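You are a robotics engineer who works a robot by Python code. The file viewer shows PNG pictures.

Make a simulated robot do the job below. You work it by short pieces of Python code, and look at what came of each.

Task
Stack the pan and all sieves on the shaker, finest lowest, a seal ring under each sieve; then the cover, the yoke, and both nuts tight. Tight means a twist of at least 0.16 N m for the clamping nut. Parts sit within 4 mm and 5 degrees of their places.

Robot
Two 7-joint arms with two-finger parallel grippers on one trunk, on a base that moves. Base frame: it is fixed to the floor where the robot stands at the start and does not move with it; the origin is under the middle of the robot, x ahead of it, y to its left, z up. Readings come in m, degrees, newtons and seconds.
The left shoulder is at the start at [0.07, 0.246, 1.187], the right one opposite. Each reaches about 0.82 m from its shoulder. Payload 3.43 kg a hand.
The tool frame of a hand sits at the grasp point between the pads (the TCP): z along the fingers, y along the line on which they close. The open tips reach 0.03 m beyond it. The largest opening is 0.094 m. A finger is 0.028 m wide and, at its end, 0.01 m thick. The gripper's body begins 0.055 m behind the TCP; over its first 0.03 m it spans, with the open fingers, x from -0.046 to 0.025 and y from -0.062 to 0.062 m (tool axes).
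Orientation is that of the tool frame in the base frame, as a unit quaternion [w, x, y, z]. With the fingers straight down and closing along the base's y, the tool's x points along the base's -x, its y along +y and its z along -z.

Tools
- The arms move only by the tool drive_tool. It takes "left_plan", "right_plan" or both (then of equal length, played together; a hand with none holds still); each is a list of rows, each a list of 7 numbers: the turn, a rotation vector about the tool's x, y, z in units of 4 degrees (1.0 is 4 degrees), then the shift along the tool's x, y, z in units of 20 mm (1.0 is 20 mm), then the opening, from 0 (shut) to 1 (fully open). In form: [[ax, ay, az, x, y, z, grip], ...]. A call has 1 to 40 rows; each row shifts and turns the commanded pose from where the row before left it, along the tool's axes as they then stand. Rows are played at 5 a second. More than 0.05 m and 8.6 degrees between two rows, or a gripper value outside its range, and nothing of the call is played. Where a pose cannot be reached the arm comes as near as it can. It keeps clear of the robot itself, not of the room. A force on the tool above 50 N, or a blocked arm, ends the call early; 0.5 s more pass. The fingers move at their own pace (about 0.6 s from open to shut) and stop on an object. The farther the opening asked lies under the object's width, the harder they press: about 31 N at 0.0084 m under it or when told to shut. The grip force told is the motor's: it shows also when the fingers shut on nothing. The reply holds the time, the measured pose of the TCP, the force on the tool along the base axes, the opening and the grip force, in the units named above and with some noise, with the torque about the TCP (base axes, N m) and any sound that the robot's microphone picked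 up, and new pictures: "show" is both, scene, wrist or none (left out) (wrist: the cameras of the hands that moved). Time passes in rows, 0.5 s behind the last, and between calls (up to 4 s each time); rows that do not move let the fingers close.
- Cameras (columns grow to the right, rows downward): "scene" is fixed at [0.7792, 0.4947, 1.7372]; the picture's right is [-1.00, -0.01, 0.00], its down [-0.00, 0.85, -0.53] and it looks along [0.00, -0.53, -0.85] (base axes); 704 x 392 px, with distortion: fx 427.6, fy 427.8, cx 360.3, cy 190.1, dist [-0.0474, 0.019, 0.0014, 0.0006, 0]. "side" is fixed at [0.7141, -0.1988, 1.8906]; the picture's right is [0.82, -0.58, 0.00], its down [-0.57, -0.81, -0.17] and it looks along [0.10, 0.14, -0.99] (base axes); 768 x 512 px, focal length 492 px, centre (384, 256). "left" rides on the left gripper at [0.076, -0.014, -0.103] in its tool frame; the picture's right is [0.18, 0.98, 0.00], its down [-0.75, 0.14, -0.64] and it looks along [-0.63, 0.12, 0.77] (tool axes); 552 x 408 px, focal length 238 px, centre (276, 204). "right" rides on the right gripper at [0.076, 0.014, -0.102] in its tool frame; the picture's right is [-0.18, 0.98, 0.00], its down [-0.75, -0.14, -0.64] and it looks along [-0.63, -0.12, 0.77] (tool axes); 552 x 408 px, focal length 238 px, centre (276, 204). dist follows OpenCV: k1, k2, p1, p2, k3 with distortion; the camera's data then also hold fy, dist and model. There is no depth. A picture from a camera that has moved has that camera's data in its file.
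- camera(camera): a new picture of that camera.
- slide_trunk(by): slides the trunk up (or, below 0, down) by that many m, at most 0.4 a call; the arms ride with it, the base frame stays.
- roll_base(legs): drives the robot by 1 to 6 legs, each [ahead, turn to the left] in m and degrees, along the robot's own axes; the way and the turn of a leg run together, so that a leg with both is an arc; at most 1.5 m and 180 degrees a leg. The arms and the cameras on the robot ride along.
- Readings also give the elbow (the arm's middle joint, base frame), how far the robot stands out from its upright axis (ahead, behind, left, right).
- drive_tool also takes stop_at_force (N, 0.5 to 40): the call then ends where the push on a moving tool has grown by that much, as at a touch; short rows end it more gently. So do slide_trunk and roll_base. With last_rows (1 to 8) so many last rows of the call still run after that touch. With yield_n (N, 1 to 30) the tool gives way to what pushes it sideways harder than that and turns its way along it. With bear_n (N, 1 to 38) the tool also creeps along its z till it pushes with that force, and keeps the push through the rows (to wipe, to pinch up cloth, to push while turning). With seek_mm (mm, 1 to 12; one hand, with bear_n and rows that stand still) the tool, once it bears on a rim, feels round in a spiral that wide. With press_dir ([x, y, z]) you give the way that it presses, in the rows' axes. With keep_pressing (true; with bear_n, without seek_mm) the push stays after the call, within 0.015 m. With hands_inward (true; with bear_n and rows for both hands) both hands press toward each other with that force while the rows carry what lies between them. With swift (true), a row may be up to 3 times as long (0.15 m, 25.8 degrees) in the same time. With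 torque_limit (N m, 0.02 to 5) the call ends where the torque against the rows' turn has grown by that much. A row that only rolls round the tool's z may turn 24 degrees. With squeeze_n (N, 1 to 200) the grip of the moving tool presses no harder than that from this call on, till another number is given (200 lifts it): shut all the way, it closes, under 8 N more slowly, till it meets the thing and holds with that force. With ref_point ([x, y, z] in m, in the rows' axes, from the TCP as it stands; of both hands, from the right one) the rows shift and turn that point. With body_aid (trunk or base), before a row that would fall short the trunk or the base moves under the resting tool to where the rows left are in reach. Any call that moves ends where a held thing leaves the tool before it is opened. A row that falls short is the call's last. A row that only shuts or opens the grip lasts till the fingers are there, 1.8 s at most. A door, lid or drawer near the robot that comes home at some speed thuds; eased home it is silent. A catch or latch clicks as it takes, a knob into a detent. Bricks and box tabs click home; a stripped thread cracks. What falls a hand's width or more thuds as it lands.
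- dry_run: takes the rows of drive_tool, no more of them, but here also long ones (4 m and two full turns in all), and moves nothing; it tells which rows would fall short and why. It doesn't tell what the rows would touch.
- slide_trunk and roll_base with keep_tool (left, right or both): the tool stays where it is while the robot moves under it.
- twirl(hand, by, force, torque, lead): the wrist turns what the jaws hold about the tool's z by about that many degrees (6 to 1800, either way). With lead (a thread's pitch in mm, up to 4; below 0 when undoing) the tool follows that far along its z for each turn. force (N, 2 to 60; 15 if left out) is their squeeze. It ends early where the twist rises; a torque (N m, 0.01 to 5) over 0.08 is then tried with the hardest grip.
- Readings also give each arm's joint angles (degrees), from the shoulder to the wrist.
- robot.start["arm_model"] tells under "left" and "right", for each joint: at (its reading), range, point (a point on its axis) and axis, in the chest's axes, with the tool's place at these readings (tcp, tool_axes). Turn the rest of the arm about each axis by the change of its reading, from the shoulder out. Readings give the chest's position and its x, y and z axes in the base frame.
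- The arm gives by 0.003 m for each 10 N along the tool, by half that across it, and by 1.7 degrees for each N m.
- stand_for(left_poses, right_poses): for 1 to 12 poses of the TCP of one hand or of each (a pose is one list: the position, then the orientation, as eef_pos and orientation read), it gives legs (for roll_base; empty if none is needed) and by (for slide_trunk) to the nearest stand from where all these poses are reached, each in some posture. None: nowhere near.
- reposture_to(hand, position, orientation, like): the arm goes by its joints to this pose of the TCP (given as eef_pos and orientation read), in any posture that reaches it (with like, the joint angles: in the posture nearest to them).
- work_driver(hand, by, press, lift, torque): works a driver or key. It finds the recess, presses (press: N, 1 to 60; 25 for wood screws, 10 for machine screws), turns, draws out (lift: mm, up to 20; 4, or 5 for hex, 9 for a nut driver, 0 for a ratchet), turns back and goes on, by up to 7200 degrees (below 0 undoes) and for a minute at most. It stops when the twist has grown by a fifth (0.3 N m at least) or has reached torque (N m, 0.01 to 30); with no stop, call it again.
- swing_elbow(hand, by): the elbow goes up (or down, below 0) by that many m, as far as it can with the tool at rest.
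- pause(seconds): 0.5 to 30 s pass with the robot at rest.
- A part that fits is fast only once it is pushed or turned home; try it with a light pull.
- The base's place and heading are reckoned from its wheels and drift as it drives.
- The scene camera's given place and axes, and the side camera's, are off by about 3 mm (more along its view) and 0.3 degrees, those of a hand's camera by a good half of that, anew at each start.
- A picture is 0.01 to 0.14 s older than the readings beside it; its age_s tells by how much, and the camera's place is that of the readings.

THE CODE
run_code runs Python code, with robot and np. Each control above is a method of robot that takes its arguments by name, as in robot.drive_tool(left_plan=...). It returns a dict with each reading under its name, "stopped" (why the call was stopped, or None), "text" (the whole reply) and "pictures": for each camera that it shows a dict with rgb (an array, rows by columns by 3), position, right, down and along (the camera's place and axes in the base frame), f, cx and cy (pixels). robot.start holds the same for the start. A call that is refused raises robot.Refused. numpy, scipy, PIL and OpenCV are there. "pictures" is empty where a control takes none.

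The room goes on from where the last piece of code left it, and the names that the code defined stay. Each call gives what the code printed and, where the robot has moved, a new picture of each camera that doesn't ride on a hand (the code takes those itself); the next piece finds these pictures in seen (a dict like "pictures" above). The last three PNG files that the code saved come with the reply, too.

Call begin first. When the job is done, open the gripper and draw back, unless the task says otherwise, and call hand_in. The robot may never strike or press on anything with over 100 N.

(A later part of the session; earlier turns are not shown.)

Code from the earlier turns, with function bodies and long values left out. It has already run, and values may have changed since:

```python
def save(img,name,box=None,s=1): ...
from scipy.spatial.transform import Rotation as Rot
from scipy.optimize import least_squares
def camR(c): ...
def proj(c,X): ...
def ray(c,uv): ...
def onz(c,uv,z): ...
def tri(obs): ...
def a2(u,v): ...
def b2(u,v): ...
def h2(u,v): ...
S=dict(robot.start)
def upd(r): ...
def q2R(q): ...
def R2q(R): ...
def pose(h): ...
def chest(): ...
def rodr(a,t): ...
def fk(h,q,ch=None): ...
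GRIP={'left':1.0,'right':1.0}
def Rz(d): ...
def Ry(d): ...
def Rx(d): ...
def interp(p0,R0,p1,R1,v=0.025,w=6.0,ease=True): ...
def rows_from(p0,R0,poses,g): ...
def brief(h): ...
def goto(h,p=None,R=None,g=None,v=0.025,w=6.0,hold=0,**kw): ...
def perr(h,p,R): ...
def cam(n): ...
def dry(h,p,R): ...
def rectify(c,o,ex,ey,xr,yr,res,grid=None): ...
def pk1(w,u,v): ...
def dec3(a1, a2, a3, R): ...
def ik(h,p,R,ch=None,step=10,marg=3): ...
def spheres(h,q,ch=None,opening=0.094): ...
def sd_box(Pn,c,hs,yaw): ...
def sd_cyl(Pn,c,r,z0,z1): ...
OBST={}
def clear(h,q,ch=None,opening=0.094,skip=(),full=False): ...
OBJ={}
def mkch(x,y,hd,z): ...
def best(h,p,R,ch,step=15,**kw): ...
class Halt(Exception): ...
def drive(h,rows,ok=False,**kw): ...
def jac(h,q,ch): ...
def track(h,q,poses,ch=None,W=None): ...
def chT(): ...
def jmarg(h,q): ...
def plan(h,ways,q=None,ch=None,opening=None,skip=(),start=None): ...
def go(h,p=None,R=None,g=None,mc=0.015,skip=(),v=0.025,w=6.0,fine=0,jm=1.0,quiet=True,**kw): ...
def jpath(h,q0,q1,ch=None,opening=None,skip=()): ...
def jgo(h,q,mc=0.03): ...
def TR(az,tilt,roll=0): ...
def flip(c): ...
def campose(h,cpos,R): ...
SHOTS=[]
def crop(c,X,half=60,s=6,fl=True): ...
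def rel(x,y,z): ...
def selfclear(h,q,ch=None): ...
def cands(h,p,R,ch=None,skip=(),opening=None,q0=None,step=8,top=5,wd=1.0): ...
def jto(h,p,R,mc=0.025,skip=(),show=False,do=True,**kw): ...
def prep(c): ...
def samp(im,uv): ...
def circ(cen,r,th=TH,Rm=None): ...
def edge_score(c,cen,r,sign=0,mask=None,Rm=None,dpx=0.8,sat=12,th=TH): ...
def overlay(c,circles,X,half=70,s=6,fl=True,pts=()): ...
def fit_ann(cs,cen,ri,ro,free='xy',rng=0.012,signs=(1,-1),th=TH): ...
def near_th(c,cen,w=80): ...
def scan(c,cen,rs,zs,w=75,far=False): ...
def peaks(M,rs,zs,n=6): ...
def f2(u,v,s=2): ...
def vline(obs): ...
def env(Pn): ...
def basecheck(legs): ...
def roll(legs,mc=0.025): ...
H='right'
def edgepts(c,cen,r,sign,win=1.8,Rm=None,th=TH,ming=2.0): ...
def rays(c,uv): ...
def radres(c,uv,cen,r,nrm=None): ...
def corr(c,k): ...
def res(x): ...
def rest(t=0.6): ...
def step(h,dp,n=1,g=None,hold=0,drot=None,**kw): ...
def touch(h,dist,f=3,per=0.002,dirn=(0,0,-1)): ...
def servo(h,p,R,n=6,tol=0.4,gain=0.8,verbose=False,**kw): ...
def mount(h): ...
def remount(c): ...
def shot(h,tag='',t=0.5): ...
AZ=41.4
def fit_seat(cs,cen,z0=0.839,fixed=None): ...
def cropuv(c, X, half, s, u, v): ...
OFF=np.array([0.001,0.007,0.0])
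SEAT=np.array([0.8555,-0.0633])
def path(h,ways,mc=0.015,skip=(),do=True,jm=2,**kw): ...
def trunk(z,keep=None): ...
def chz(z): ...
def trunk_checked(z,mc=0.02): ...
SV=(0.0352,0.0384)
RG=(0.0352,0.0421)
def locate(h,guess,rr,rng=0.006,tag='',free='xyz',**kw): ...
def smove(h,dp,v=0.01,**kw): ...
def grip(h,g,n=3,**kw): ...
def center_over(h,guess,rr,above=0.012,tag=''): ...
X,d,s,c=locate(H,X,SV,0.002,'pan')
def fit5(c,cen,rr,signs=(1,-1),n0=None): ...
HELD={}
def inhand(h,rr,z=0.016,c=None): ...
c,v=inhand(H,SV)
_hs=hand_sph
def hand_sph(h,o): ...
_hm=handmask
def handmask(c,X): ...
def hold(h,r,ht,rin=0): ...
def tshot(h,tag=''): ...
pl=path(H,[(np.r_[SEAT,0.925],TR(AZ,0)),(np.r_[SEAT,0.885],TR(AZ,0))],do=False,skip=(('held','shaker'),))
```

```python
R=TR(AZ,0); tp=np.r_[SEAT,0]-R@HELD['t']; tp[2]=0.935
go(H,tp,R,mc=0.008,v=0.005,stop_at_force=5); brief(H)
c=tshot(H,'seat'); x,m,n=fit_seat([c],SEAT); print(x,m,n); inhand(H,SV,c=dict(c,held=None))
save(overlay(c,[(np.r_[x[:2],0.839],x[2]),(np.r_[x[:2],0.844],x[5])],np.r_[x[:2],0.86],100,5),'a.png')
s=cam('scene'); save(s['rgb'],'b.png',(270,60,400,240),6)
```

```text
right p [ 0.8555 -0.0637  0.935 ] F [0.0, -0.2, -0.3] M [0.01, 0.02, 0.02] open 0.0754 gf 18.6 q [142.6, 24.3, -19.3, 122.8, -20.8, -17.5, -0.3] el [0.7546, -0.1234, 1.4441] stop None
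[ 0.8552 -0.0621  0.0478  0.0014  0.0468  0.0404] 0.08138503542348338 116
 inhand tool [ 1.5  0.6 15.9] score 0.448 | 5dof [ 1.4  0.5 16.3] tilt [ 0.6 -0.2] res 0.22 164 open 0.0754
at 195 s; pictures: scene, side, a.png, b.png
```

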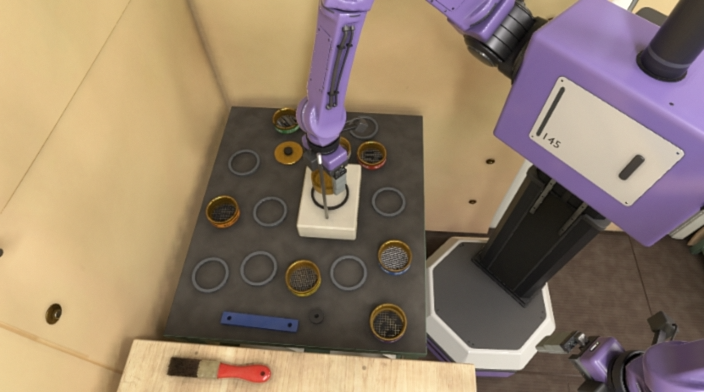

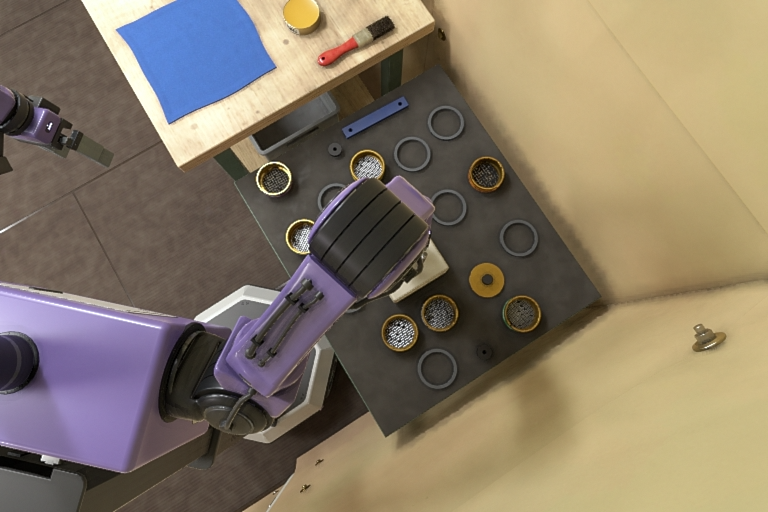

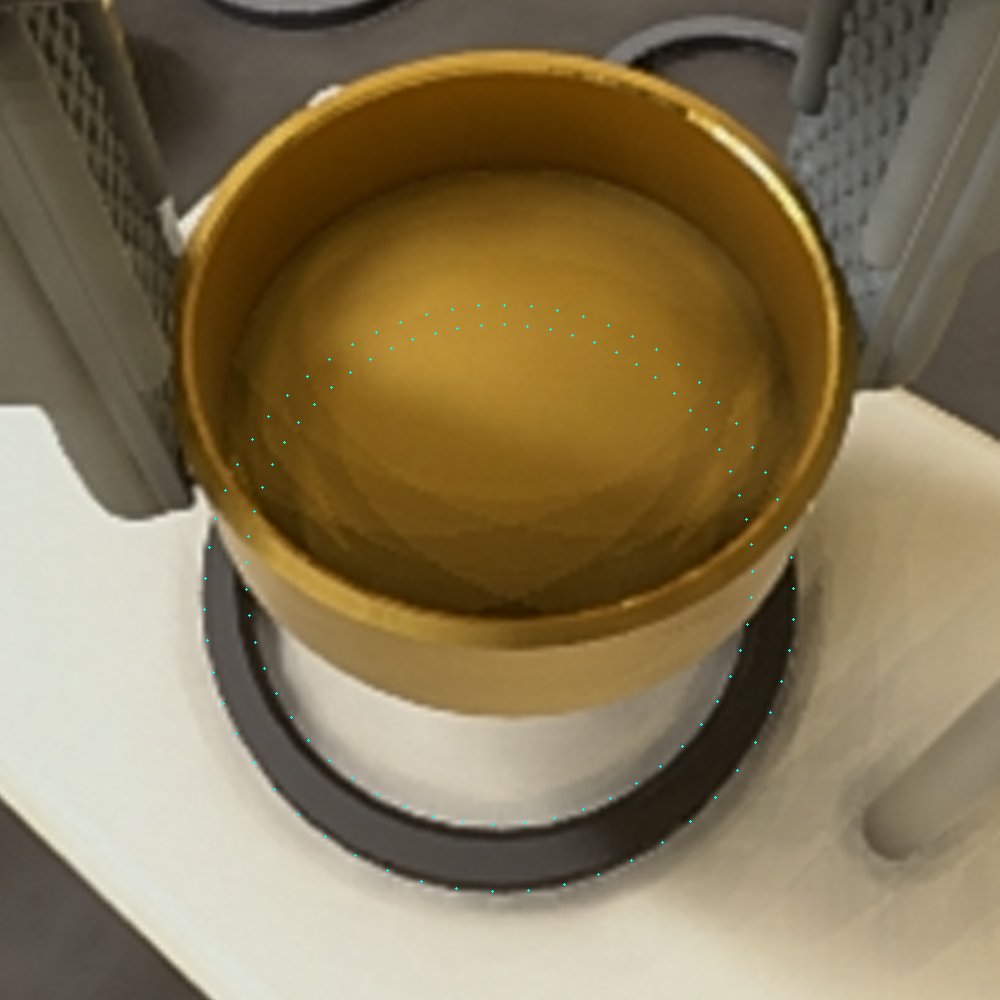

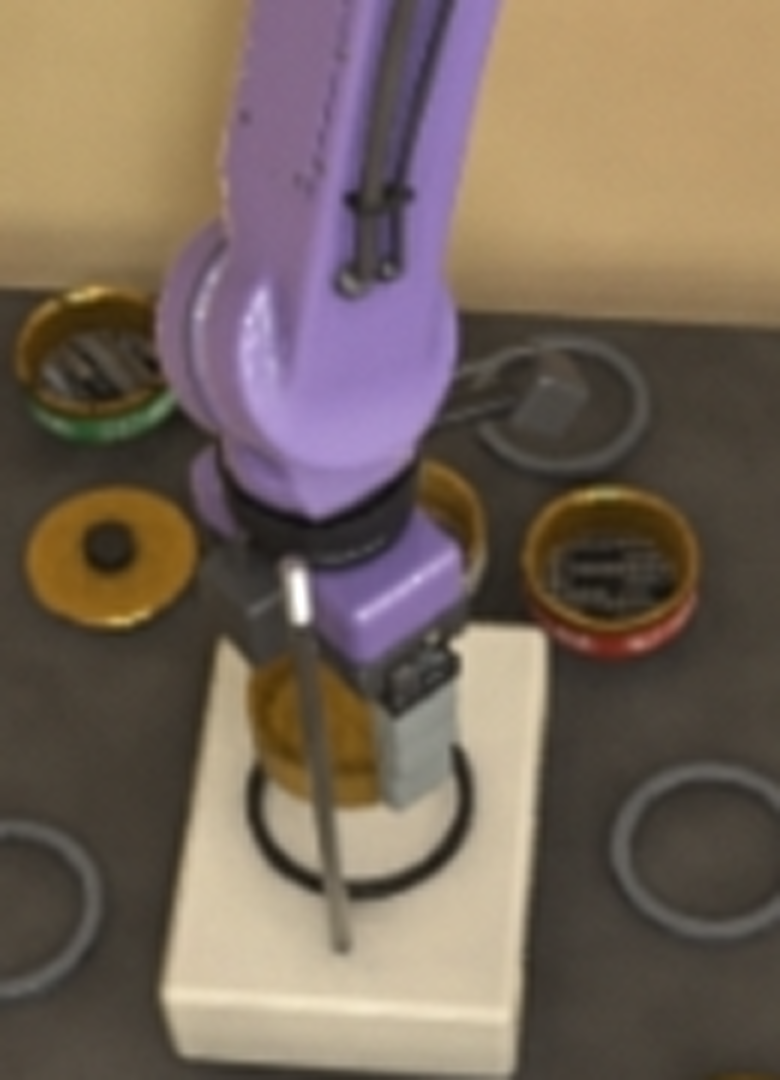

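```python
def fit_edges(c,xy,spec,it=4,win=2.5):
    # spec: list of (z,r,sign,thetas); solves for xy only
    x=np.array(xy,float)
    for k in range(it):
        E=[(edgepts(c,np.r_[x,z],r,sg,win if k<2 else 1.5,th=th),z,r) for z,r,sg,th in spec]
        f=lambda x: np.concatenate([radres(c,e,np.r_[x,z],r) for e,z,r in E if len(e)])*1000
        o=least_squares(f,x,loss='soft_l1',f_scale=0.25,x_scale=0.001); x=o.x
    return x,np.median(np.abs(o.fun)),len(o.fun)
for z in (0.91,0.893):
    c=tshot(H,'seat'); tn=near_th(c,np.r_[SEAT,0],95)
    x,m,n=fit_edges(c,SEAT,[(0.839,0.047,1,tn),(0.8443,0.0404,-1,tn)]); p,R=c['pose']; e=x-(p+R@HELD['t'])[:2]; print(x,m,n,'err',e*1000)
    if np.abs(e).max()>0.004: raise Halt('large')
    smove(H,np.r_[e,z-p[2]],v=0.004,stop_at_force=4)
c=tshot(H,'seat'); x,m,n=fit_edges(c,SEAT,[(0.839,0.047,1,tn),(0.8443,0.0404,-1,tn)]); p,R=c['pose']; e=x-(p+R@HELD['t'])[:2]; print(x,m,n,'err',e*1000)
if np.abs(e).max()>0.0012: raise Halt('large')
r=touch(H,0.018,3,0.001); rest(); brief(H)
c=tshot(H,'seat'); save(crop(c,np.r_[SEAT,0.85],100,5),'a.png'); inhand(H,SV,c=dict(c,held=None))
```

```text
[ 0.8548 -0.0625] 0.17305723183747013 93 err [0.5261 1.596 ]
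[ 0.8549 -0.0622] 0.1702038507657641 88 err [0.2383 0.6609]
[ 0.8546 -0.062 ] 0.1965895308183238 79 err [-0.5413 -0.2989]
STOPPED: stopped in row 9 (right hand): the force on the tool changed by as much as was asked; the commanded pose now lies on the row's line, as far along as the tool got
right p [ 0.8572 -0.0604  0.8876] F [-0.2, -0.5, -0.8] M [0.02, -0.01, 0.01] open 0.0754 gf 18.3 q [131.8, 25.3, -16.0, 118.0, -22.0, -11.4, -1.0] el [0.7803, -0.0991, 1.403] stop None
 inhand tool [ 1.5  0.5 16. ] score 0.402 | 5dof [ 1.5  0.5 16. ] tilt [0.6 0.5] res 0.18 154 open 0.0754
at 203 s; pictures: scene, side, a.png
```

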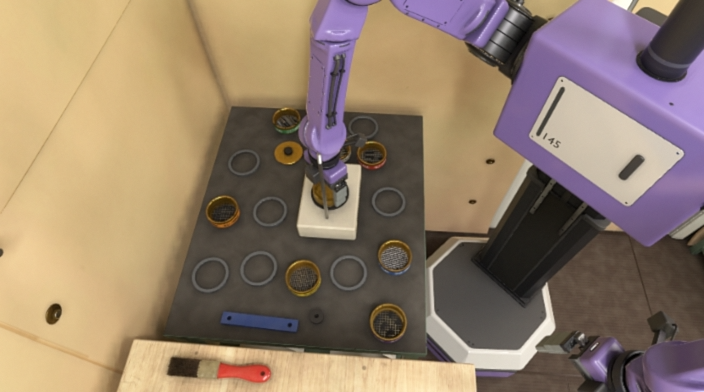

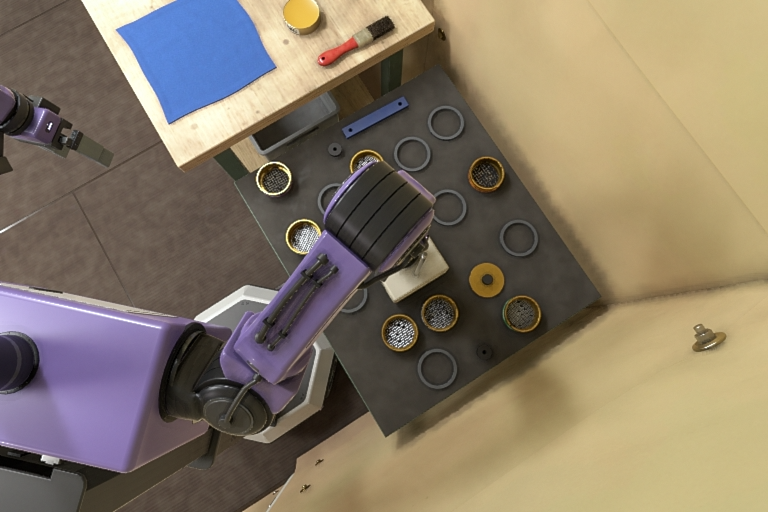

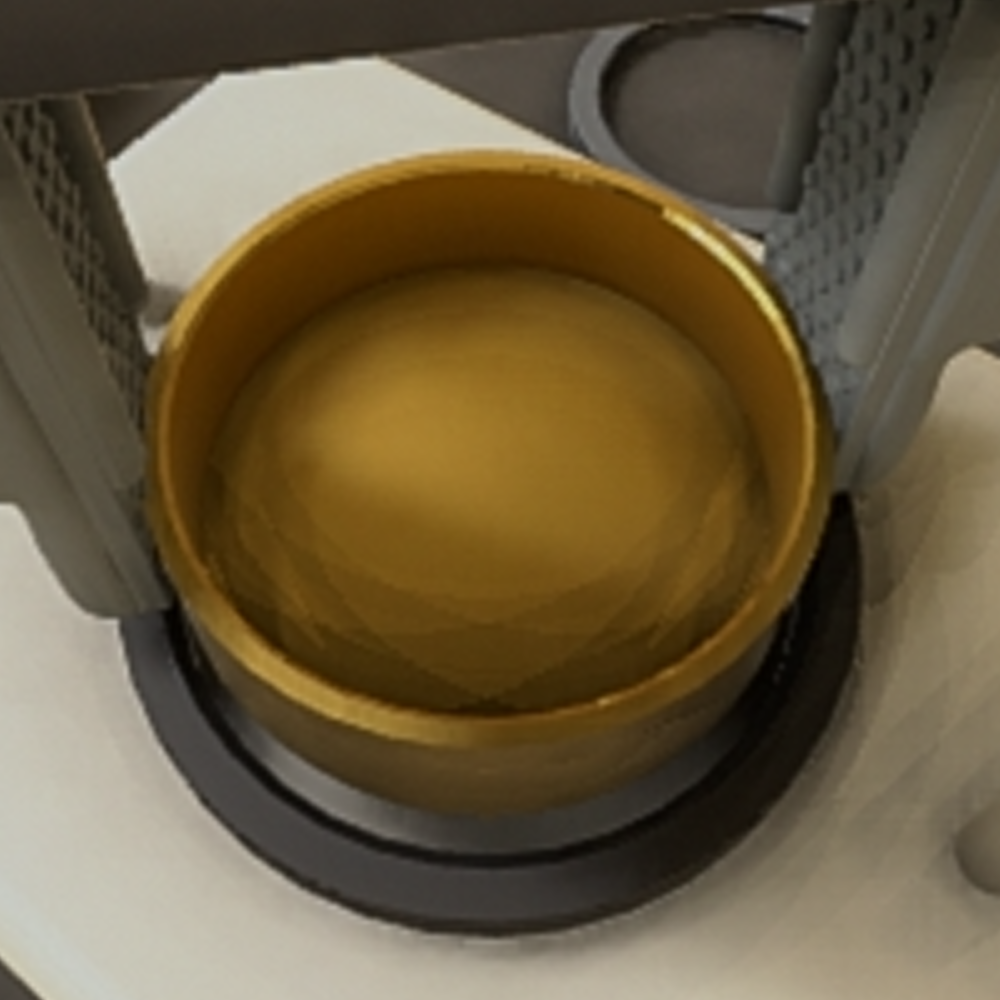

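```python
x,m,n=fit_edges(c,SEAT,[(0.839,0.047,1,tn),(0.8443,0.0404,-1,tn)]); p,R=c['pose']; print(x,m,n,'err',(x-(p+R@HELD['t'])[:2])*1000, 'rim z',(p+R@HELD['t'])[2])
print(R, fk(H,S[H+'_joint angles'])[0])
for cc in SHOTS[-5:]:
    print(cc['pose'][0],fk(H,cc['q'])[0],cc['raw']['position']-cc['pose'][1]@mount(H)[0])
rs=np.arange(0.030,0.050,0.0005); zs=np.arange(0.835,0.875,0.0005)
c0=dict(c,held=None); ce=p+R@HELD['t']
print([tuple(map(float,t)) for t in peaks(scan(c0,ce,rs,zs,70),rs,zs,10)])
save(overlay(c,[(ce-[0,0,0.024],0.0384),(np.r_[x,0.839],0.047),(np.r_[x,0.8443],0.0404)],np.r_[SEAT,0.85],100,6),'a.png')
# pan on the table, earlier picture
cp_=[s for s in SHOTS if s['tag']=='pan'][-1]; rs=np.arange(0.030,0.042,0.0005); zs=np.arange(0.772,0.805,0.0005)
print([tuple(map(float,t)) for t in peaks(scan(cp_,np.array([1.112,-0.3201,0.8026]),rs,zs,60),rs,zs,6)])
save(crop(SHOTS[5],OBJ['pan']-[0,0,0.02],40,12),'b.png')
```

```text
[ 0.8557 -0.0617] 0.14721569173804794 77 err [-0.0545 -0.7304] rim z 0.8716348777290784
[[-0.7492 -0.6623  0.0045]
 [-0.6623  0.7493 -0.0005]
 [-0.003  -0.0033 -1.    ]] [ 0.8568 -0.0599  0.8876]
[ 0.8558 -0.0636  0.9346] [ 0.8559 -0.0625  0.9347] [ 0.8549 -0.0632  0.933 ]
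[ 0.8557 -0.0635  0.9346] [ 0.8567 -0.0624  0.9349] [ 0.855  -0.0633  0.9331]
[ 0.8561 -0.0623  0.9096] [ 0.8561 -0.0615  0.9104] [ 0.8569 -0.0614  0.9101]
[ 0.8566 -0.0611  0.894 ] [ 0.8571 -0.0607  0.8937] [ 0.857  -0.0606  0.8928]
[ 0.8572 -0.0604  0.8876] [ 0.8568 -0.0599  0.8876] [ 0.8557 -0.06    0.8874]
[(0.68, 47.5, 839.0), (0.66, 35.0, 870.5), (0.65, 38.5, 873.0), (0.62, 47.0, 835.0), (0.61, 36.0, 874.0), (0.57, 38.5, 851.0), (0.57, 38.0, 849.0), (0.53, 40.0, 841.0), (0.52, 47.5, 846.0), (0.51, 39.0, 836.0)]
[(0.67, 38.5, 803.5), (0.64, 35.5, 803.0), (0.64, 35.0, 801.0), (0.49, 38.5, 781.5), (0.48, 38.0, 779.0), (0.48, 33.5, 786.5)]
at 203 s; pictures: a.png, b.png
```

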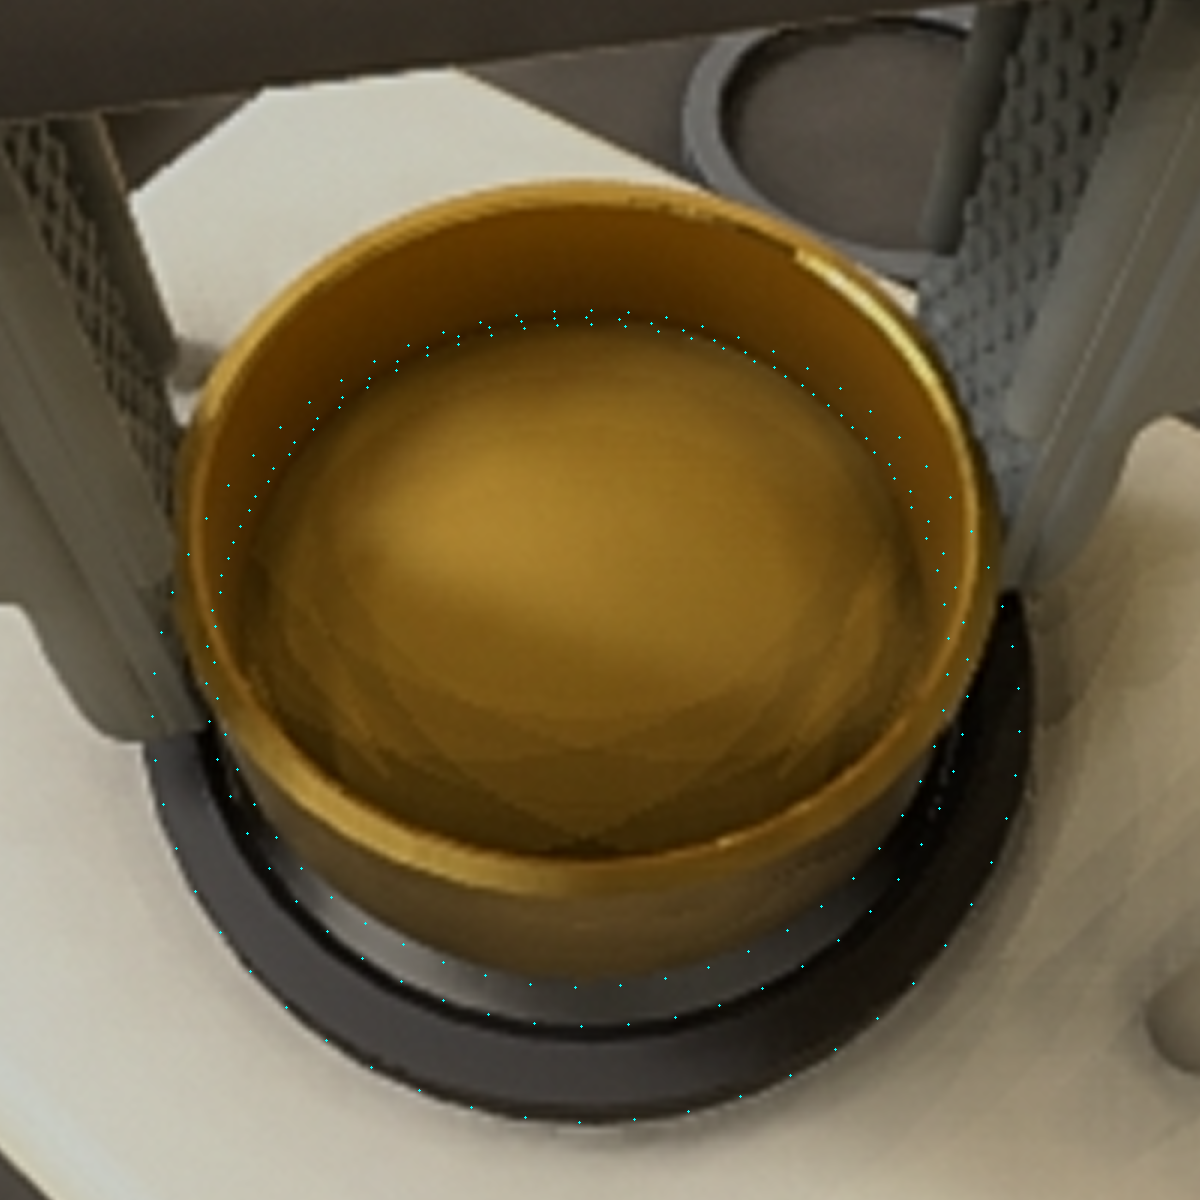

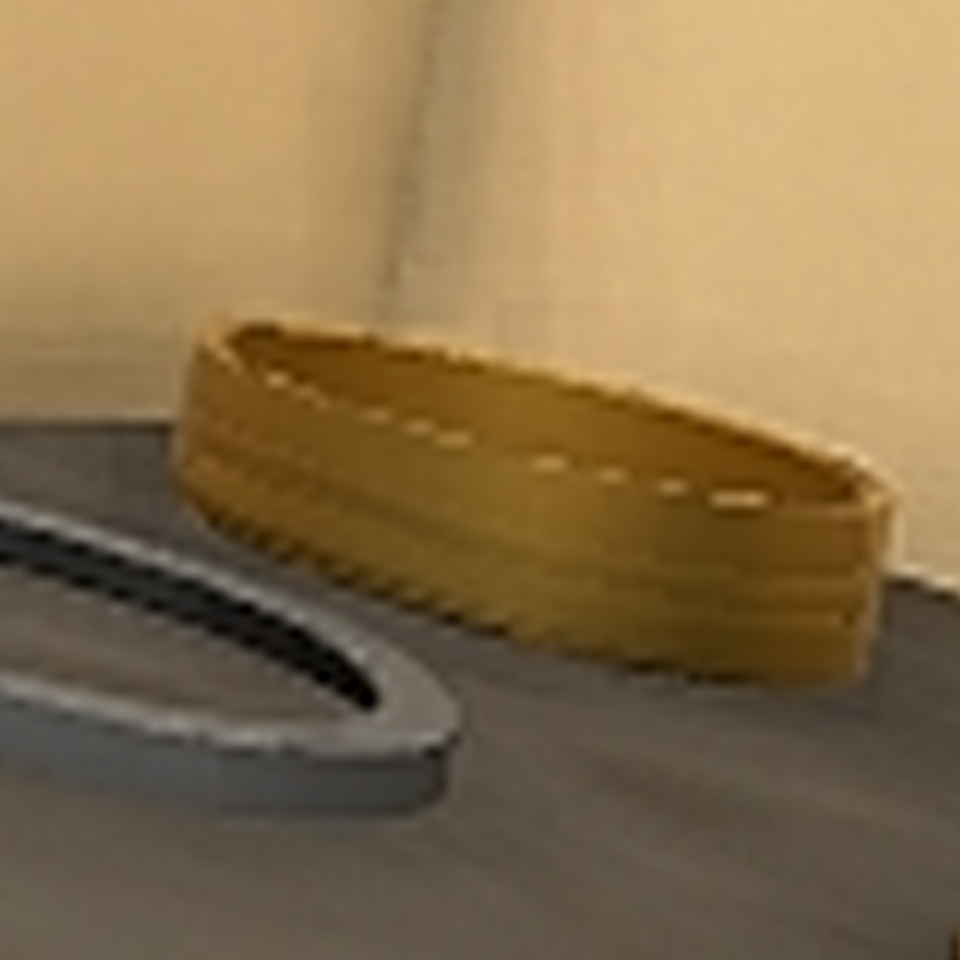

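```python
def FM(h,t=0.8):
    rest(t); return np.array(S[h+'_contact_force']),np.array(S[h+'_moment'])
F0,M0=FM(H,2); print(F0,M0)
step(H,[0,-0.0007,0])
for i in range(14):
    step(H,[0,0,-0.0007]); F,M=FM(H); print(pose(H)[0],F-F0,M-M0)
    if np.linalg.norm(F-F0)>2.5: break
```

```text
[-0.7  0.1 -0.8] [-0.02  0.01 -0.04]
[ 0.8555 -0.061   0.887 ] [0.6 0.3 0.3] [-0.02  0.    0.06]
[ 0.8544 -0.0622  0.8864] [ 1.  -0.8 -0.3] [ 0.   -0.01  0.04]
[ 0.8552 -0.062   0.8879] [ 0.4 -0.7  0.1] [ 0.02 -0.04  0.06]
[ 0.8558 -0.0617  0.8852] [-2.4 -0.4 -1. ] [0.03 0.09 0.05]
at 210 s; pictures: scene, side
```

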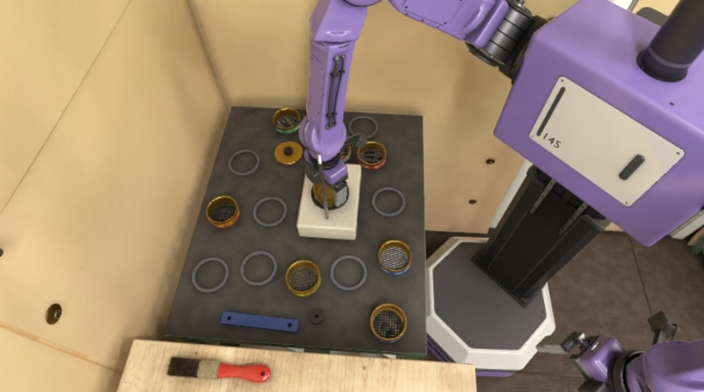

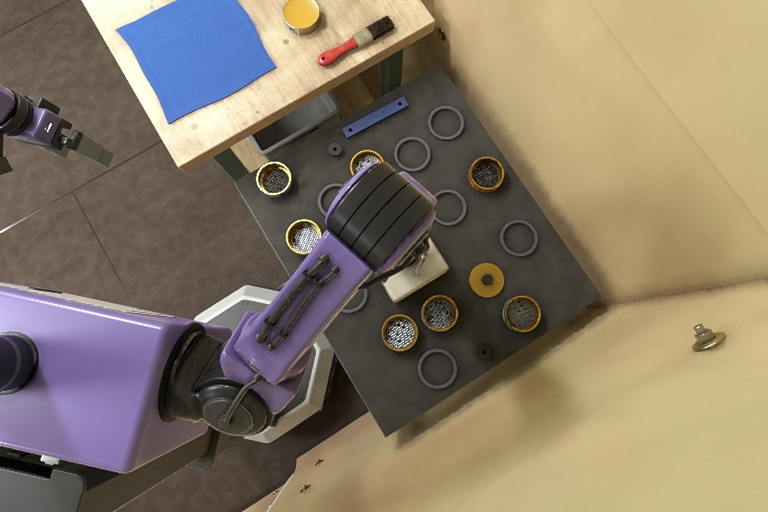

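```python
def settle_in(h,F0,maxd,fz=4.0,dz=0.001,k=0.00018,verbose=True):
    tot=np.zeros(3); F=np.array(S[h+'_contact_force'])-F0
    while -tot[2]<maxd:
        lat=F[:2]*k*(np.linalg.norm(F[:2])>1.2); lat=np.clip(lat,-0.0008,0.0008)
        d=np.r_[lat,-dz if (F[2]<2 and np.linalg.norm(F[:2])<5) else -dz*0.3]
        step(h,d,1,hold=3); tot+=d; F=np.array(S[h+'_contact_force'])-F0
        if verbose: print('  ',pose(h)[0],np.round(tot*1000,1),np.round(F,1),S[h+'_moment'])
        if F[2]>fz or np.linalg.norm(F)>12: break
    return tot,F
F0=np.array([0,-0.1,-0.8]); settle_in(H,F0,0.01)
c=tshot(H,'seat'); save(crop(c,np.r_[SEAT,0.85],100,5),'a.png'); inhand(H,SV,c=dict(c,held=None))
```

```text
[ 0.8556 -0.0617  0.885 ] [-0.6 -0.  -1. ] [-0.7 -0.5  0.2] [0.01, 0.05, -0.02]
   [ 0.8548 -0.0621  0.8827] [-0.6 -0.  -2. ] [ 0.2  0.7 -0.5] [0.0, -0.02, 0.01]
   [ 0.8556 -0.0621  0.8808] [-0.6 -0.  -3. ] [-0.1 -0.1  0.4] [0.05, 0.0, 0.0]
   [ 0.8548 -0.062   0.8814] [-0.6 -0.  -4. ] [-0.5 -0.2 -0.1] [0.03, 0.02, 0.02]
   [ 0.8548 -0.0619  0.881 ] [-0.6 -0.  -5. ] [ 0.3 -0.4  3. ] [-0.02, 0.08, 0.05]
   [ 0.8548 -0.0619  0.881 ] [-0.6 -0.  -5.3] [0.1 0.  2.9] [0.02, 0.07, -0.02]
   [ 0.8548 -0.0619  0.881 ] [-0.6 -0.  -5.6] [ 1.1 -0.5  3.8] [-0.02, 0.05, -0.02]
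   [ 0.8548 -0.0619  0.881 ] [-0.4 -0.1 -5.9] [ 0.4 -0.8  4.2] [-0.01, 0.03, -0.01]
 inhand tool [ 1.4  0.5 16.2] score 0.406 | 5dof [ 1.5  0.5 16.1] tilt [0.3 0.7] res 0.16 162 open 0.0754
at 218 s; pictures: scene, side, a.png
```

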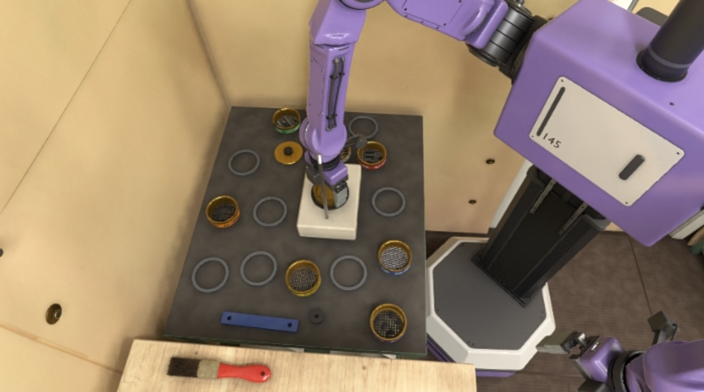

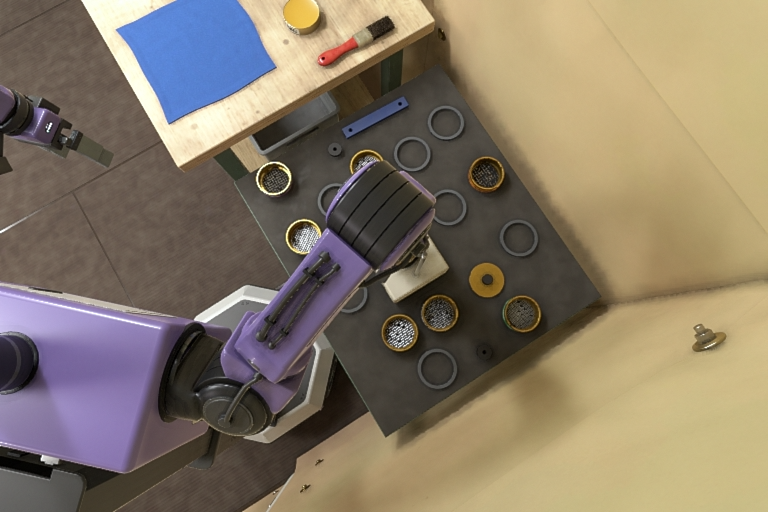

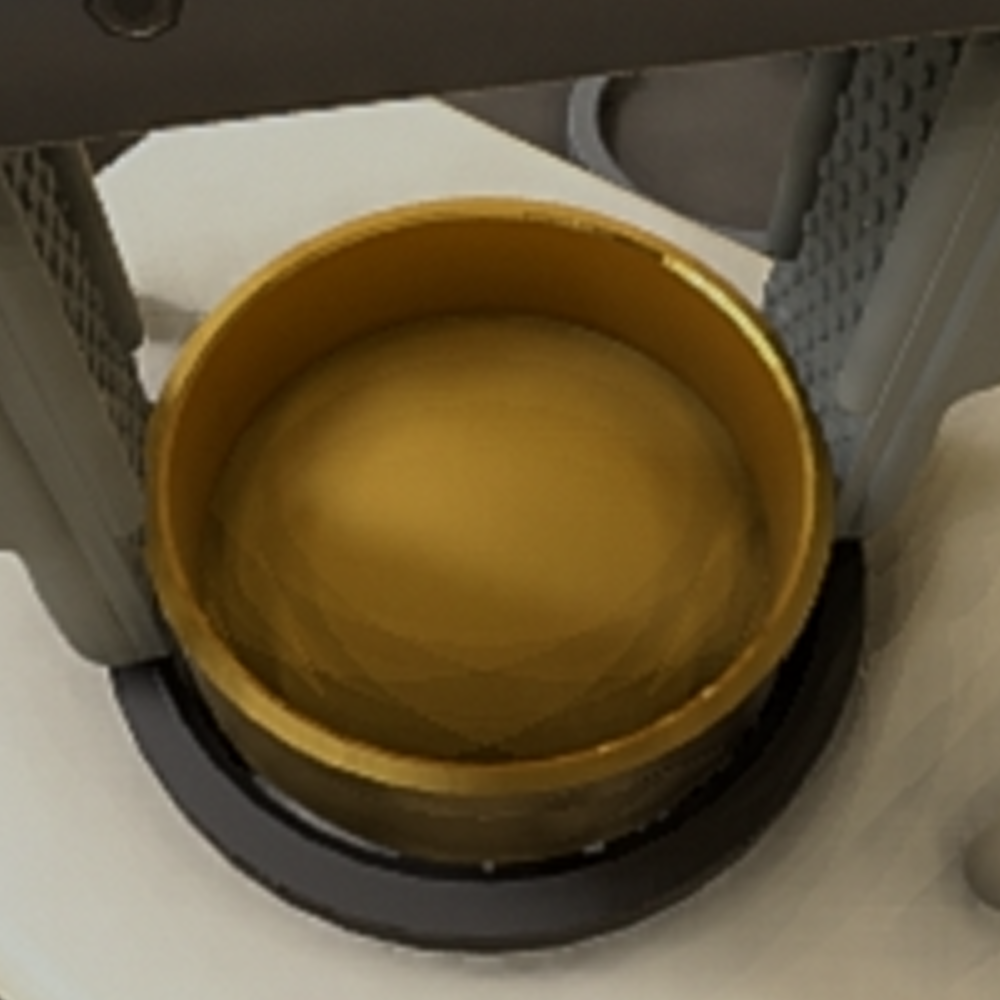

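```python
def release(h,up=0.03,g=1.0,unload=0.0008):
    if unload: step(h,[0,0,unload],1)
    grip(h,g,3); HELD.clear(); smove(h,[0,0,up],v=0.008)
STACK=[]
def check_top(h,z,rr,tag):
    X,d,s,c=locate(h,np.r_[SEAT,z],rr,0.003,tag); x,m,n=fit5(c,X,rr); print('  5dof',x[:3],'tilt',np.round(np.degrees(x[3:]),1),'res %.2f'%m,n)
    STACK.append((tag,X)); OBST['stack']=(X[:2]+OFF[:2],0.0425,0.84,X[2]); return X,c
release(H); X,c=check_top(H,0.864,SV,'pan'); save(overlay(c,[(X,SV[0]),(X,SV[1])],X,100,5),'a.png')
```

```text
locate pan [ 0.8527 -0.0626  0.864 ] rel [ -1.9  -0.7 -44.5] score 0.464 240
  5dof [ 0.8526 -0.0627  0.8641] tilt [0.  0.4] res 0.15 184
at 221 s; pictures: scene, side, a.png
```

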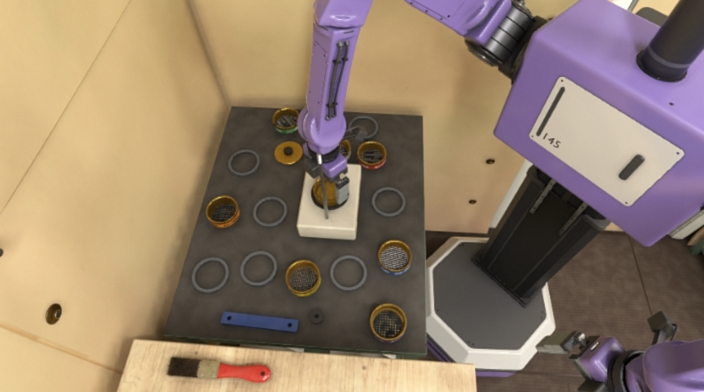

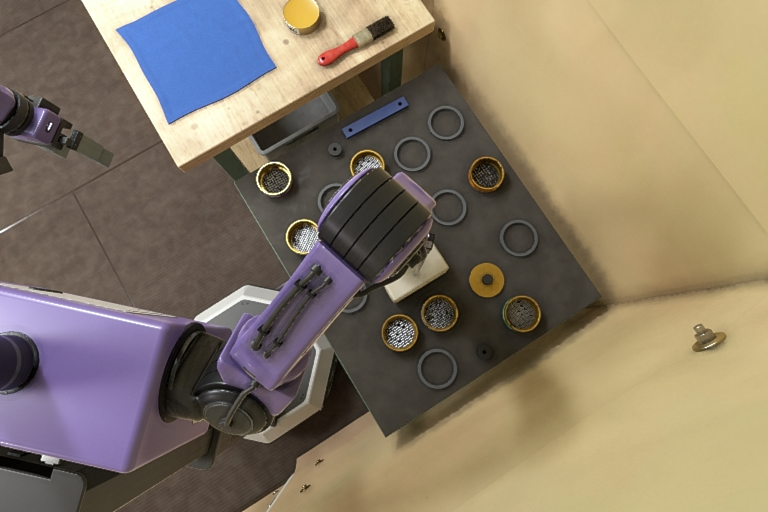

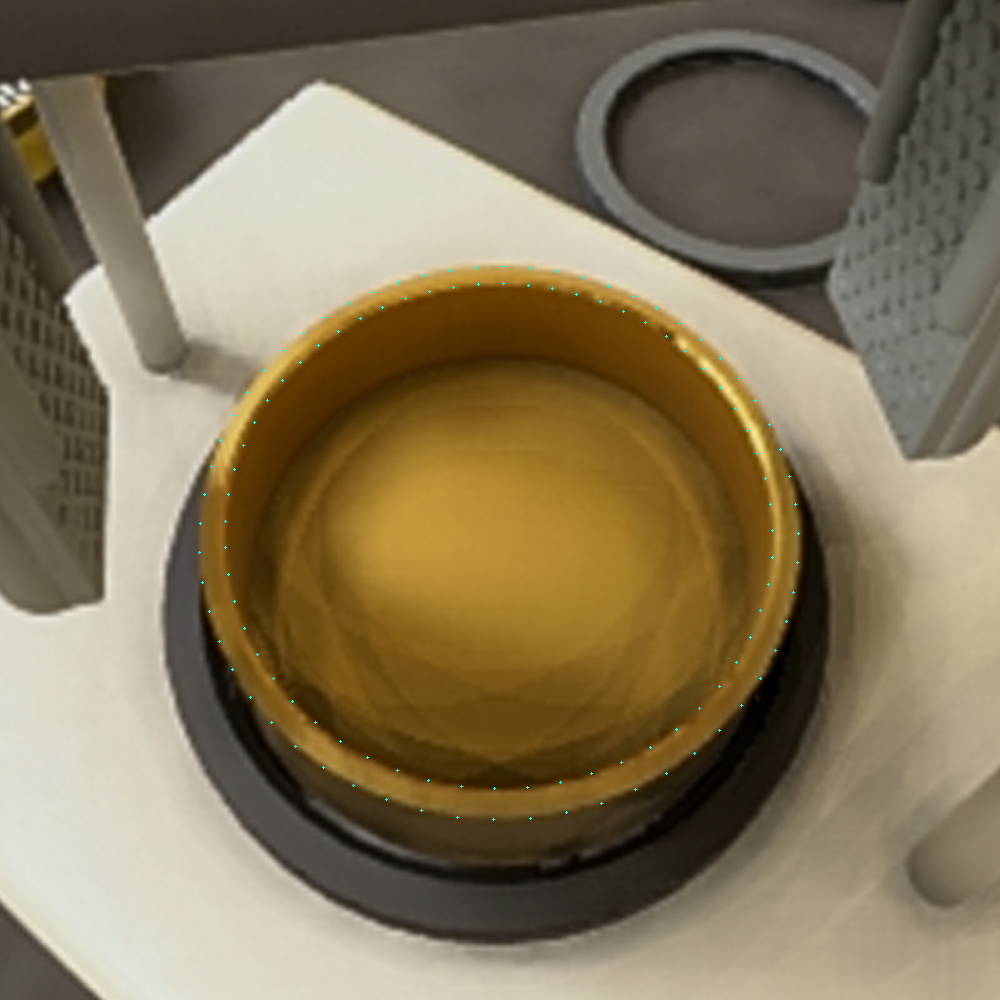

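```python
SEAT=np.array([0.8537,-0.0625])
RA=TR(AZ,0)
for n in ['r1','r2','r3','r4','r5','r6','r7']: OBST[n]=(OBJ[n][:2].copy(),0.0425,0.78,0.787)
def back_out(z=None):
    p,R=pose(H); z=max(p[2],0.925) if z is None else z
    go(H,np.r_[SEAT,z],RA,mc=0.005,v=0.01); go(H,[0.785,-0.063,z],RA,mc=0.005,v=0.012)
back_out()
def ring_down(n):
    g=np.r_[OBJ[n][:2]-OFF[:2],0.7866]; OBST.pop(n,None)
    X,d,c=center_over(H,g,RG,above=0.010,tag=n)
    smove(H,d+[0,0,0.03-0.003],v=0.004,stop_at_force=4)
    r=touch(H,0.008,2.5,0.001); rest(); brief(H)
    X,d,s,c=locate(H,X,RG,0.002,n); return X,d,c
path(H,[([0.75,-0.065,0.90],RA),([0.706,-0.07,0.85],RA)],mc=0.012)
X,d,c=ring_down('r4'); save(overlay(c,[(X,RG[0]),(X,RG[1])],X,100,5),'a.png')
```

```text
path (0.0108, 'tip', 'shaker') jm 5 err 0.0000 [119.   9. -11. 138. -21.  23.  -3.]
Traceback (most recent call last):
  File "code47", line 15, in <module>
    path(H,[([0.75,-0.065,0.90],RA),([0.706,-0.07,0.85],RA)],mc=0.012)
    ~~~~^^^^^^^^^^^^^^^^^^^^^^^^^^^^^^^^^^^^^^^^^^^^^^^^^^^^^^^^^^^^^^
  File "code35", line 6, in path
    if pl['cl'][0]<mc or pl['err']>0.003 or pl['jm']<jm: raise Halt('path refused')
                                                         ^^^^^^^^^^^^^^^^^^^^^^^^^^
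Halt: path refused
at 225 s; pictures: scene, side
```

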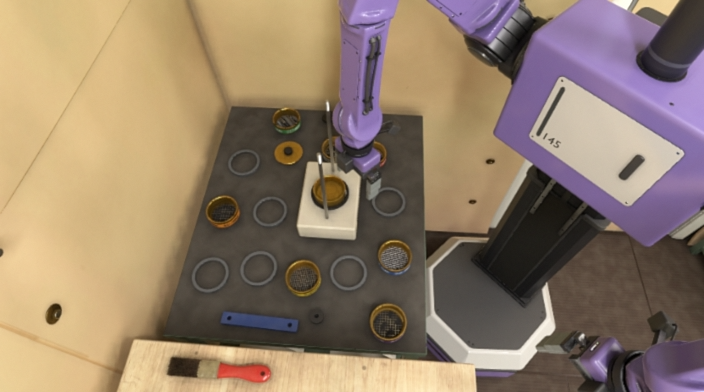

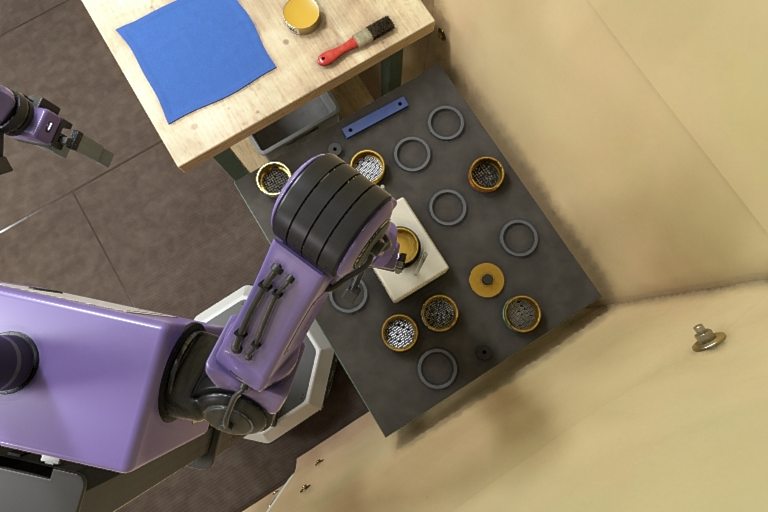

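```python
path(H,[([0.745,-0.065,0.90],RA),([0.712,-0.07,0.872],RA),([0.706,-0.07,0.85],RA)],mc=0.012)
X,d,c=ring_down('r4'); save(overlay(c,[(X,RG[0]),(X,RG[1])],X,100,5),'a.png')
```

```text
path (0.0187, 'tip', 'shaker') jm 4 err 0.0000 [119.   9. -11. 138. -21.  23.  -3.]
 locate r4 [ 0.7058 -0.0726  0.7866] rel [  0.2  -3.3 -62.4] score 0.579 240
 locate r4 [ 0.7058 -0.073   0.7857] rel [ -0.7  -0.5 -40.2] score 0.543 240
STOPPED: stopped in row 6 (right hand): the force on the tool changed by as much as was asked; the commanded pose now lies on the row's line, as far along as the tool got
right p [ 0.7056 -0.0739  0.8111] F [0.0, 0.0, 1.0] M [-0.01, 0.02, -0.05] open 0.0938 gf 0.1 q [109.7, 9.5, -9.2, 131.6, -21.2, 26.4, -4.2] el [0.7762, 0.0037, 1.3224] stop None
 locate r4 [ 0.7049 -0.0733  0.7874] rel [ -0.7   0.6 -23.8] score 0.559 240
at 235 s; pictures: scene, side, a.png
```

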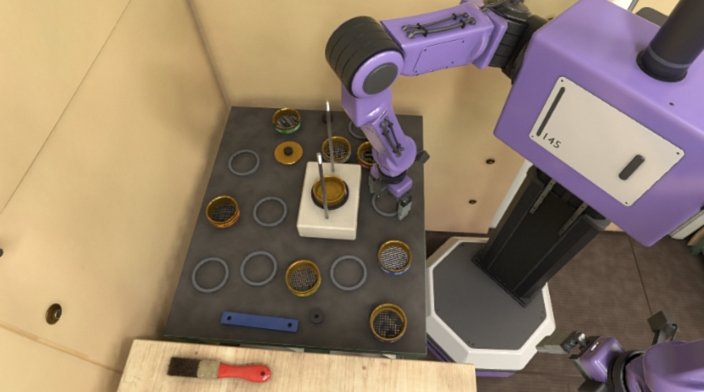

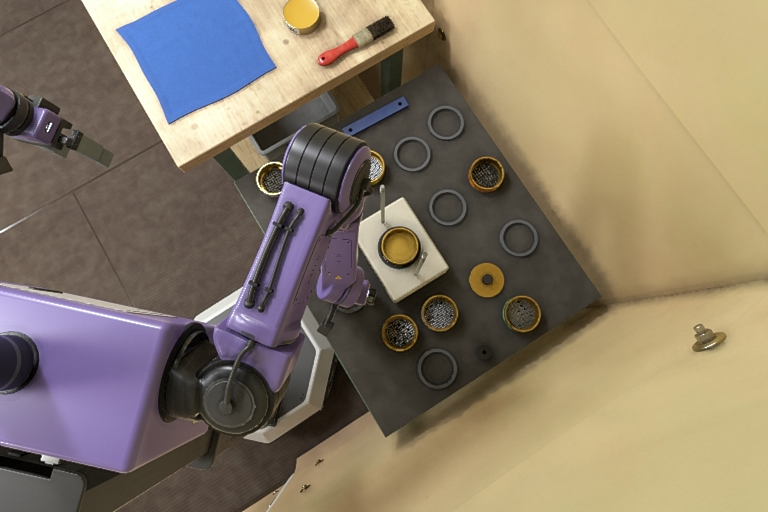

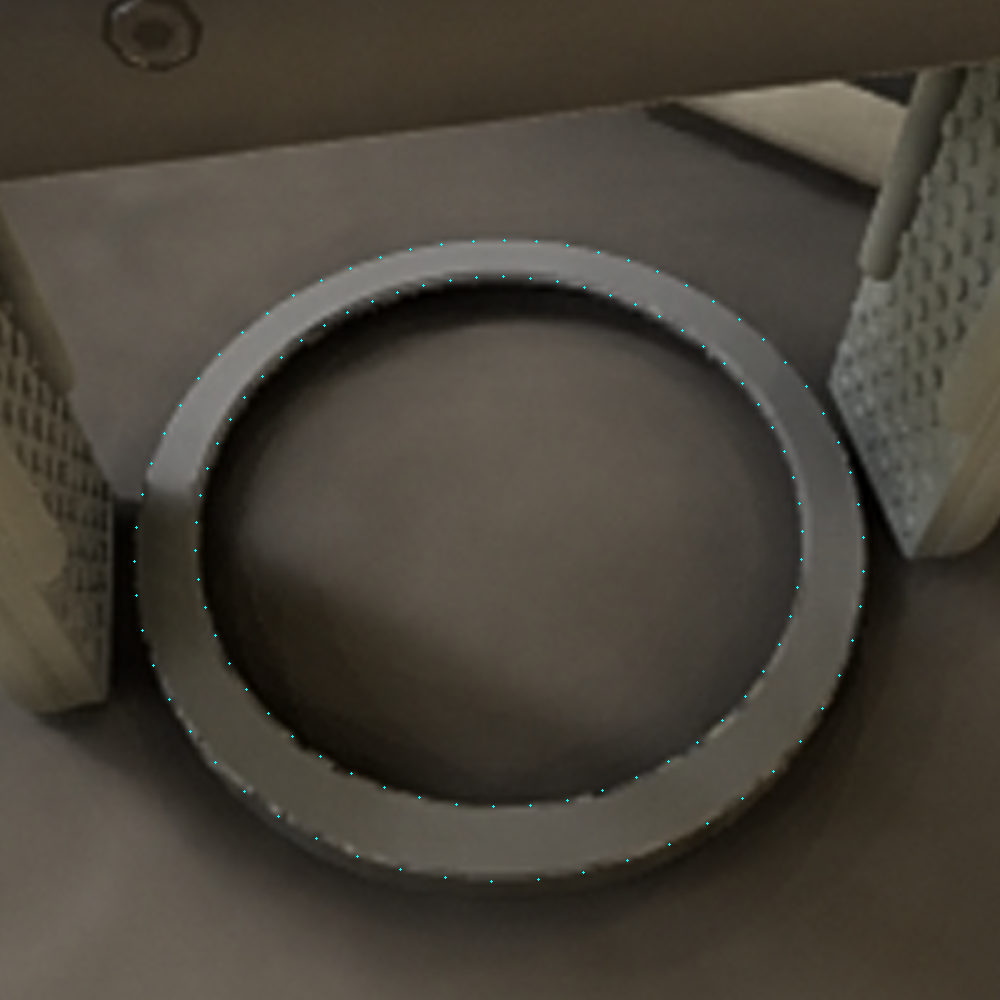

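```python
def ring_grab():
    step(H,[0,0,0.0006]); grip(H,0.0,6,squeeze_n=12); brief(H)
    if not 0.079<S[H+'_opening']<0.087: raise Halt('ring width')
    smove(H,[0,0,0.012],v=0.004); smove(H,[0,0,0.025],v=0.01)
    c,v=inhand(H,RG,0.0245); hold(H,0.0423,0.007,0.035); return c,v
c,v=ring_grab(); save(overlay(c,[(v,RG[0]),(v,RG[1])],v,100,5),'a.png')
```

```text
right p [ 0.705  -0.0739  0.8111] F [-0.4, 0.0, -0.8] M [0.01, 0.01, 0.01] open 0.085 gf 12.1 q [109.7, 9.3, -9.2, 131.7, -21.0, 26.4, -4.2] el [0.7732, 0.0061, 1.3174] stop None
 inhand tool [ 0.4  1.  23. ] score 0.347 | 5dof [ 0.6  1.2 22.5] tilt [-1.2  0.1] res 0.24 171 open 0.085
at 239 s; pictures: scene, side, a.png
```

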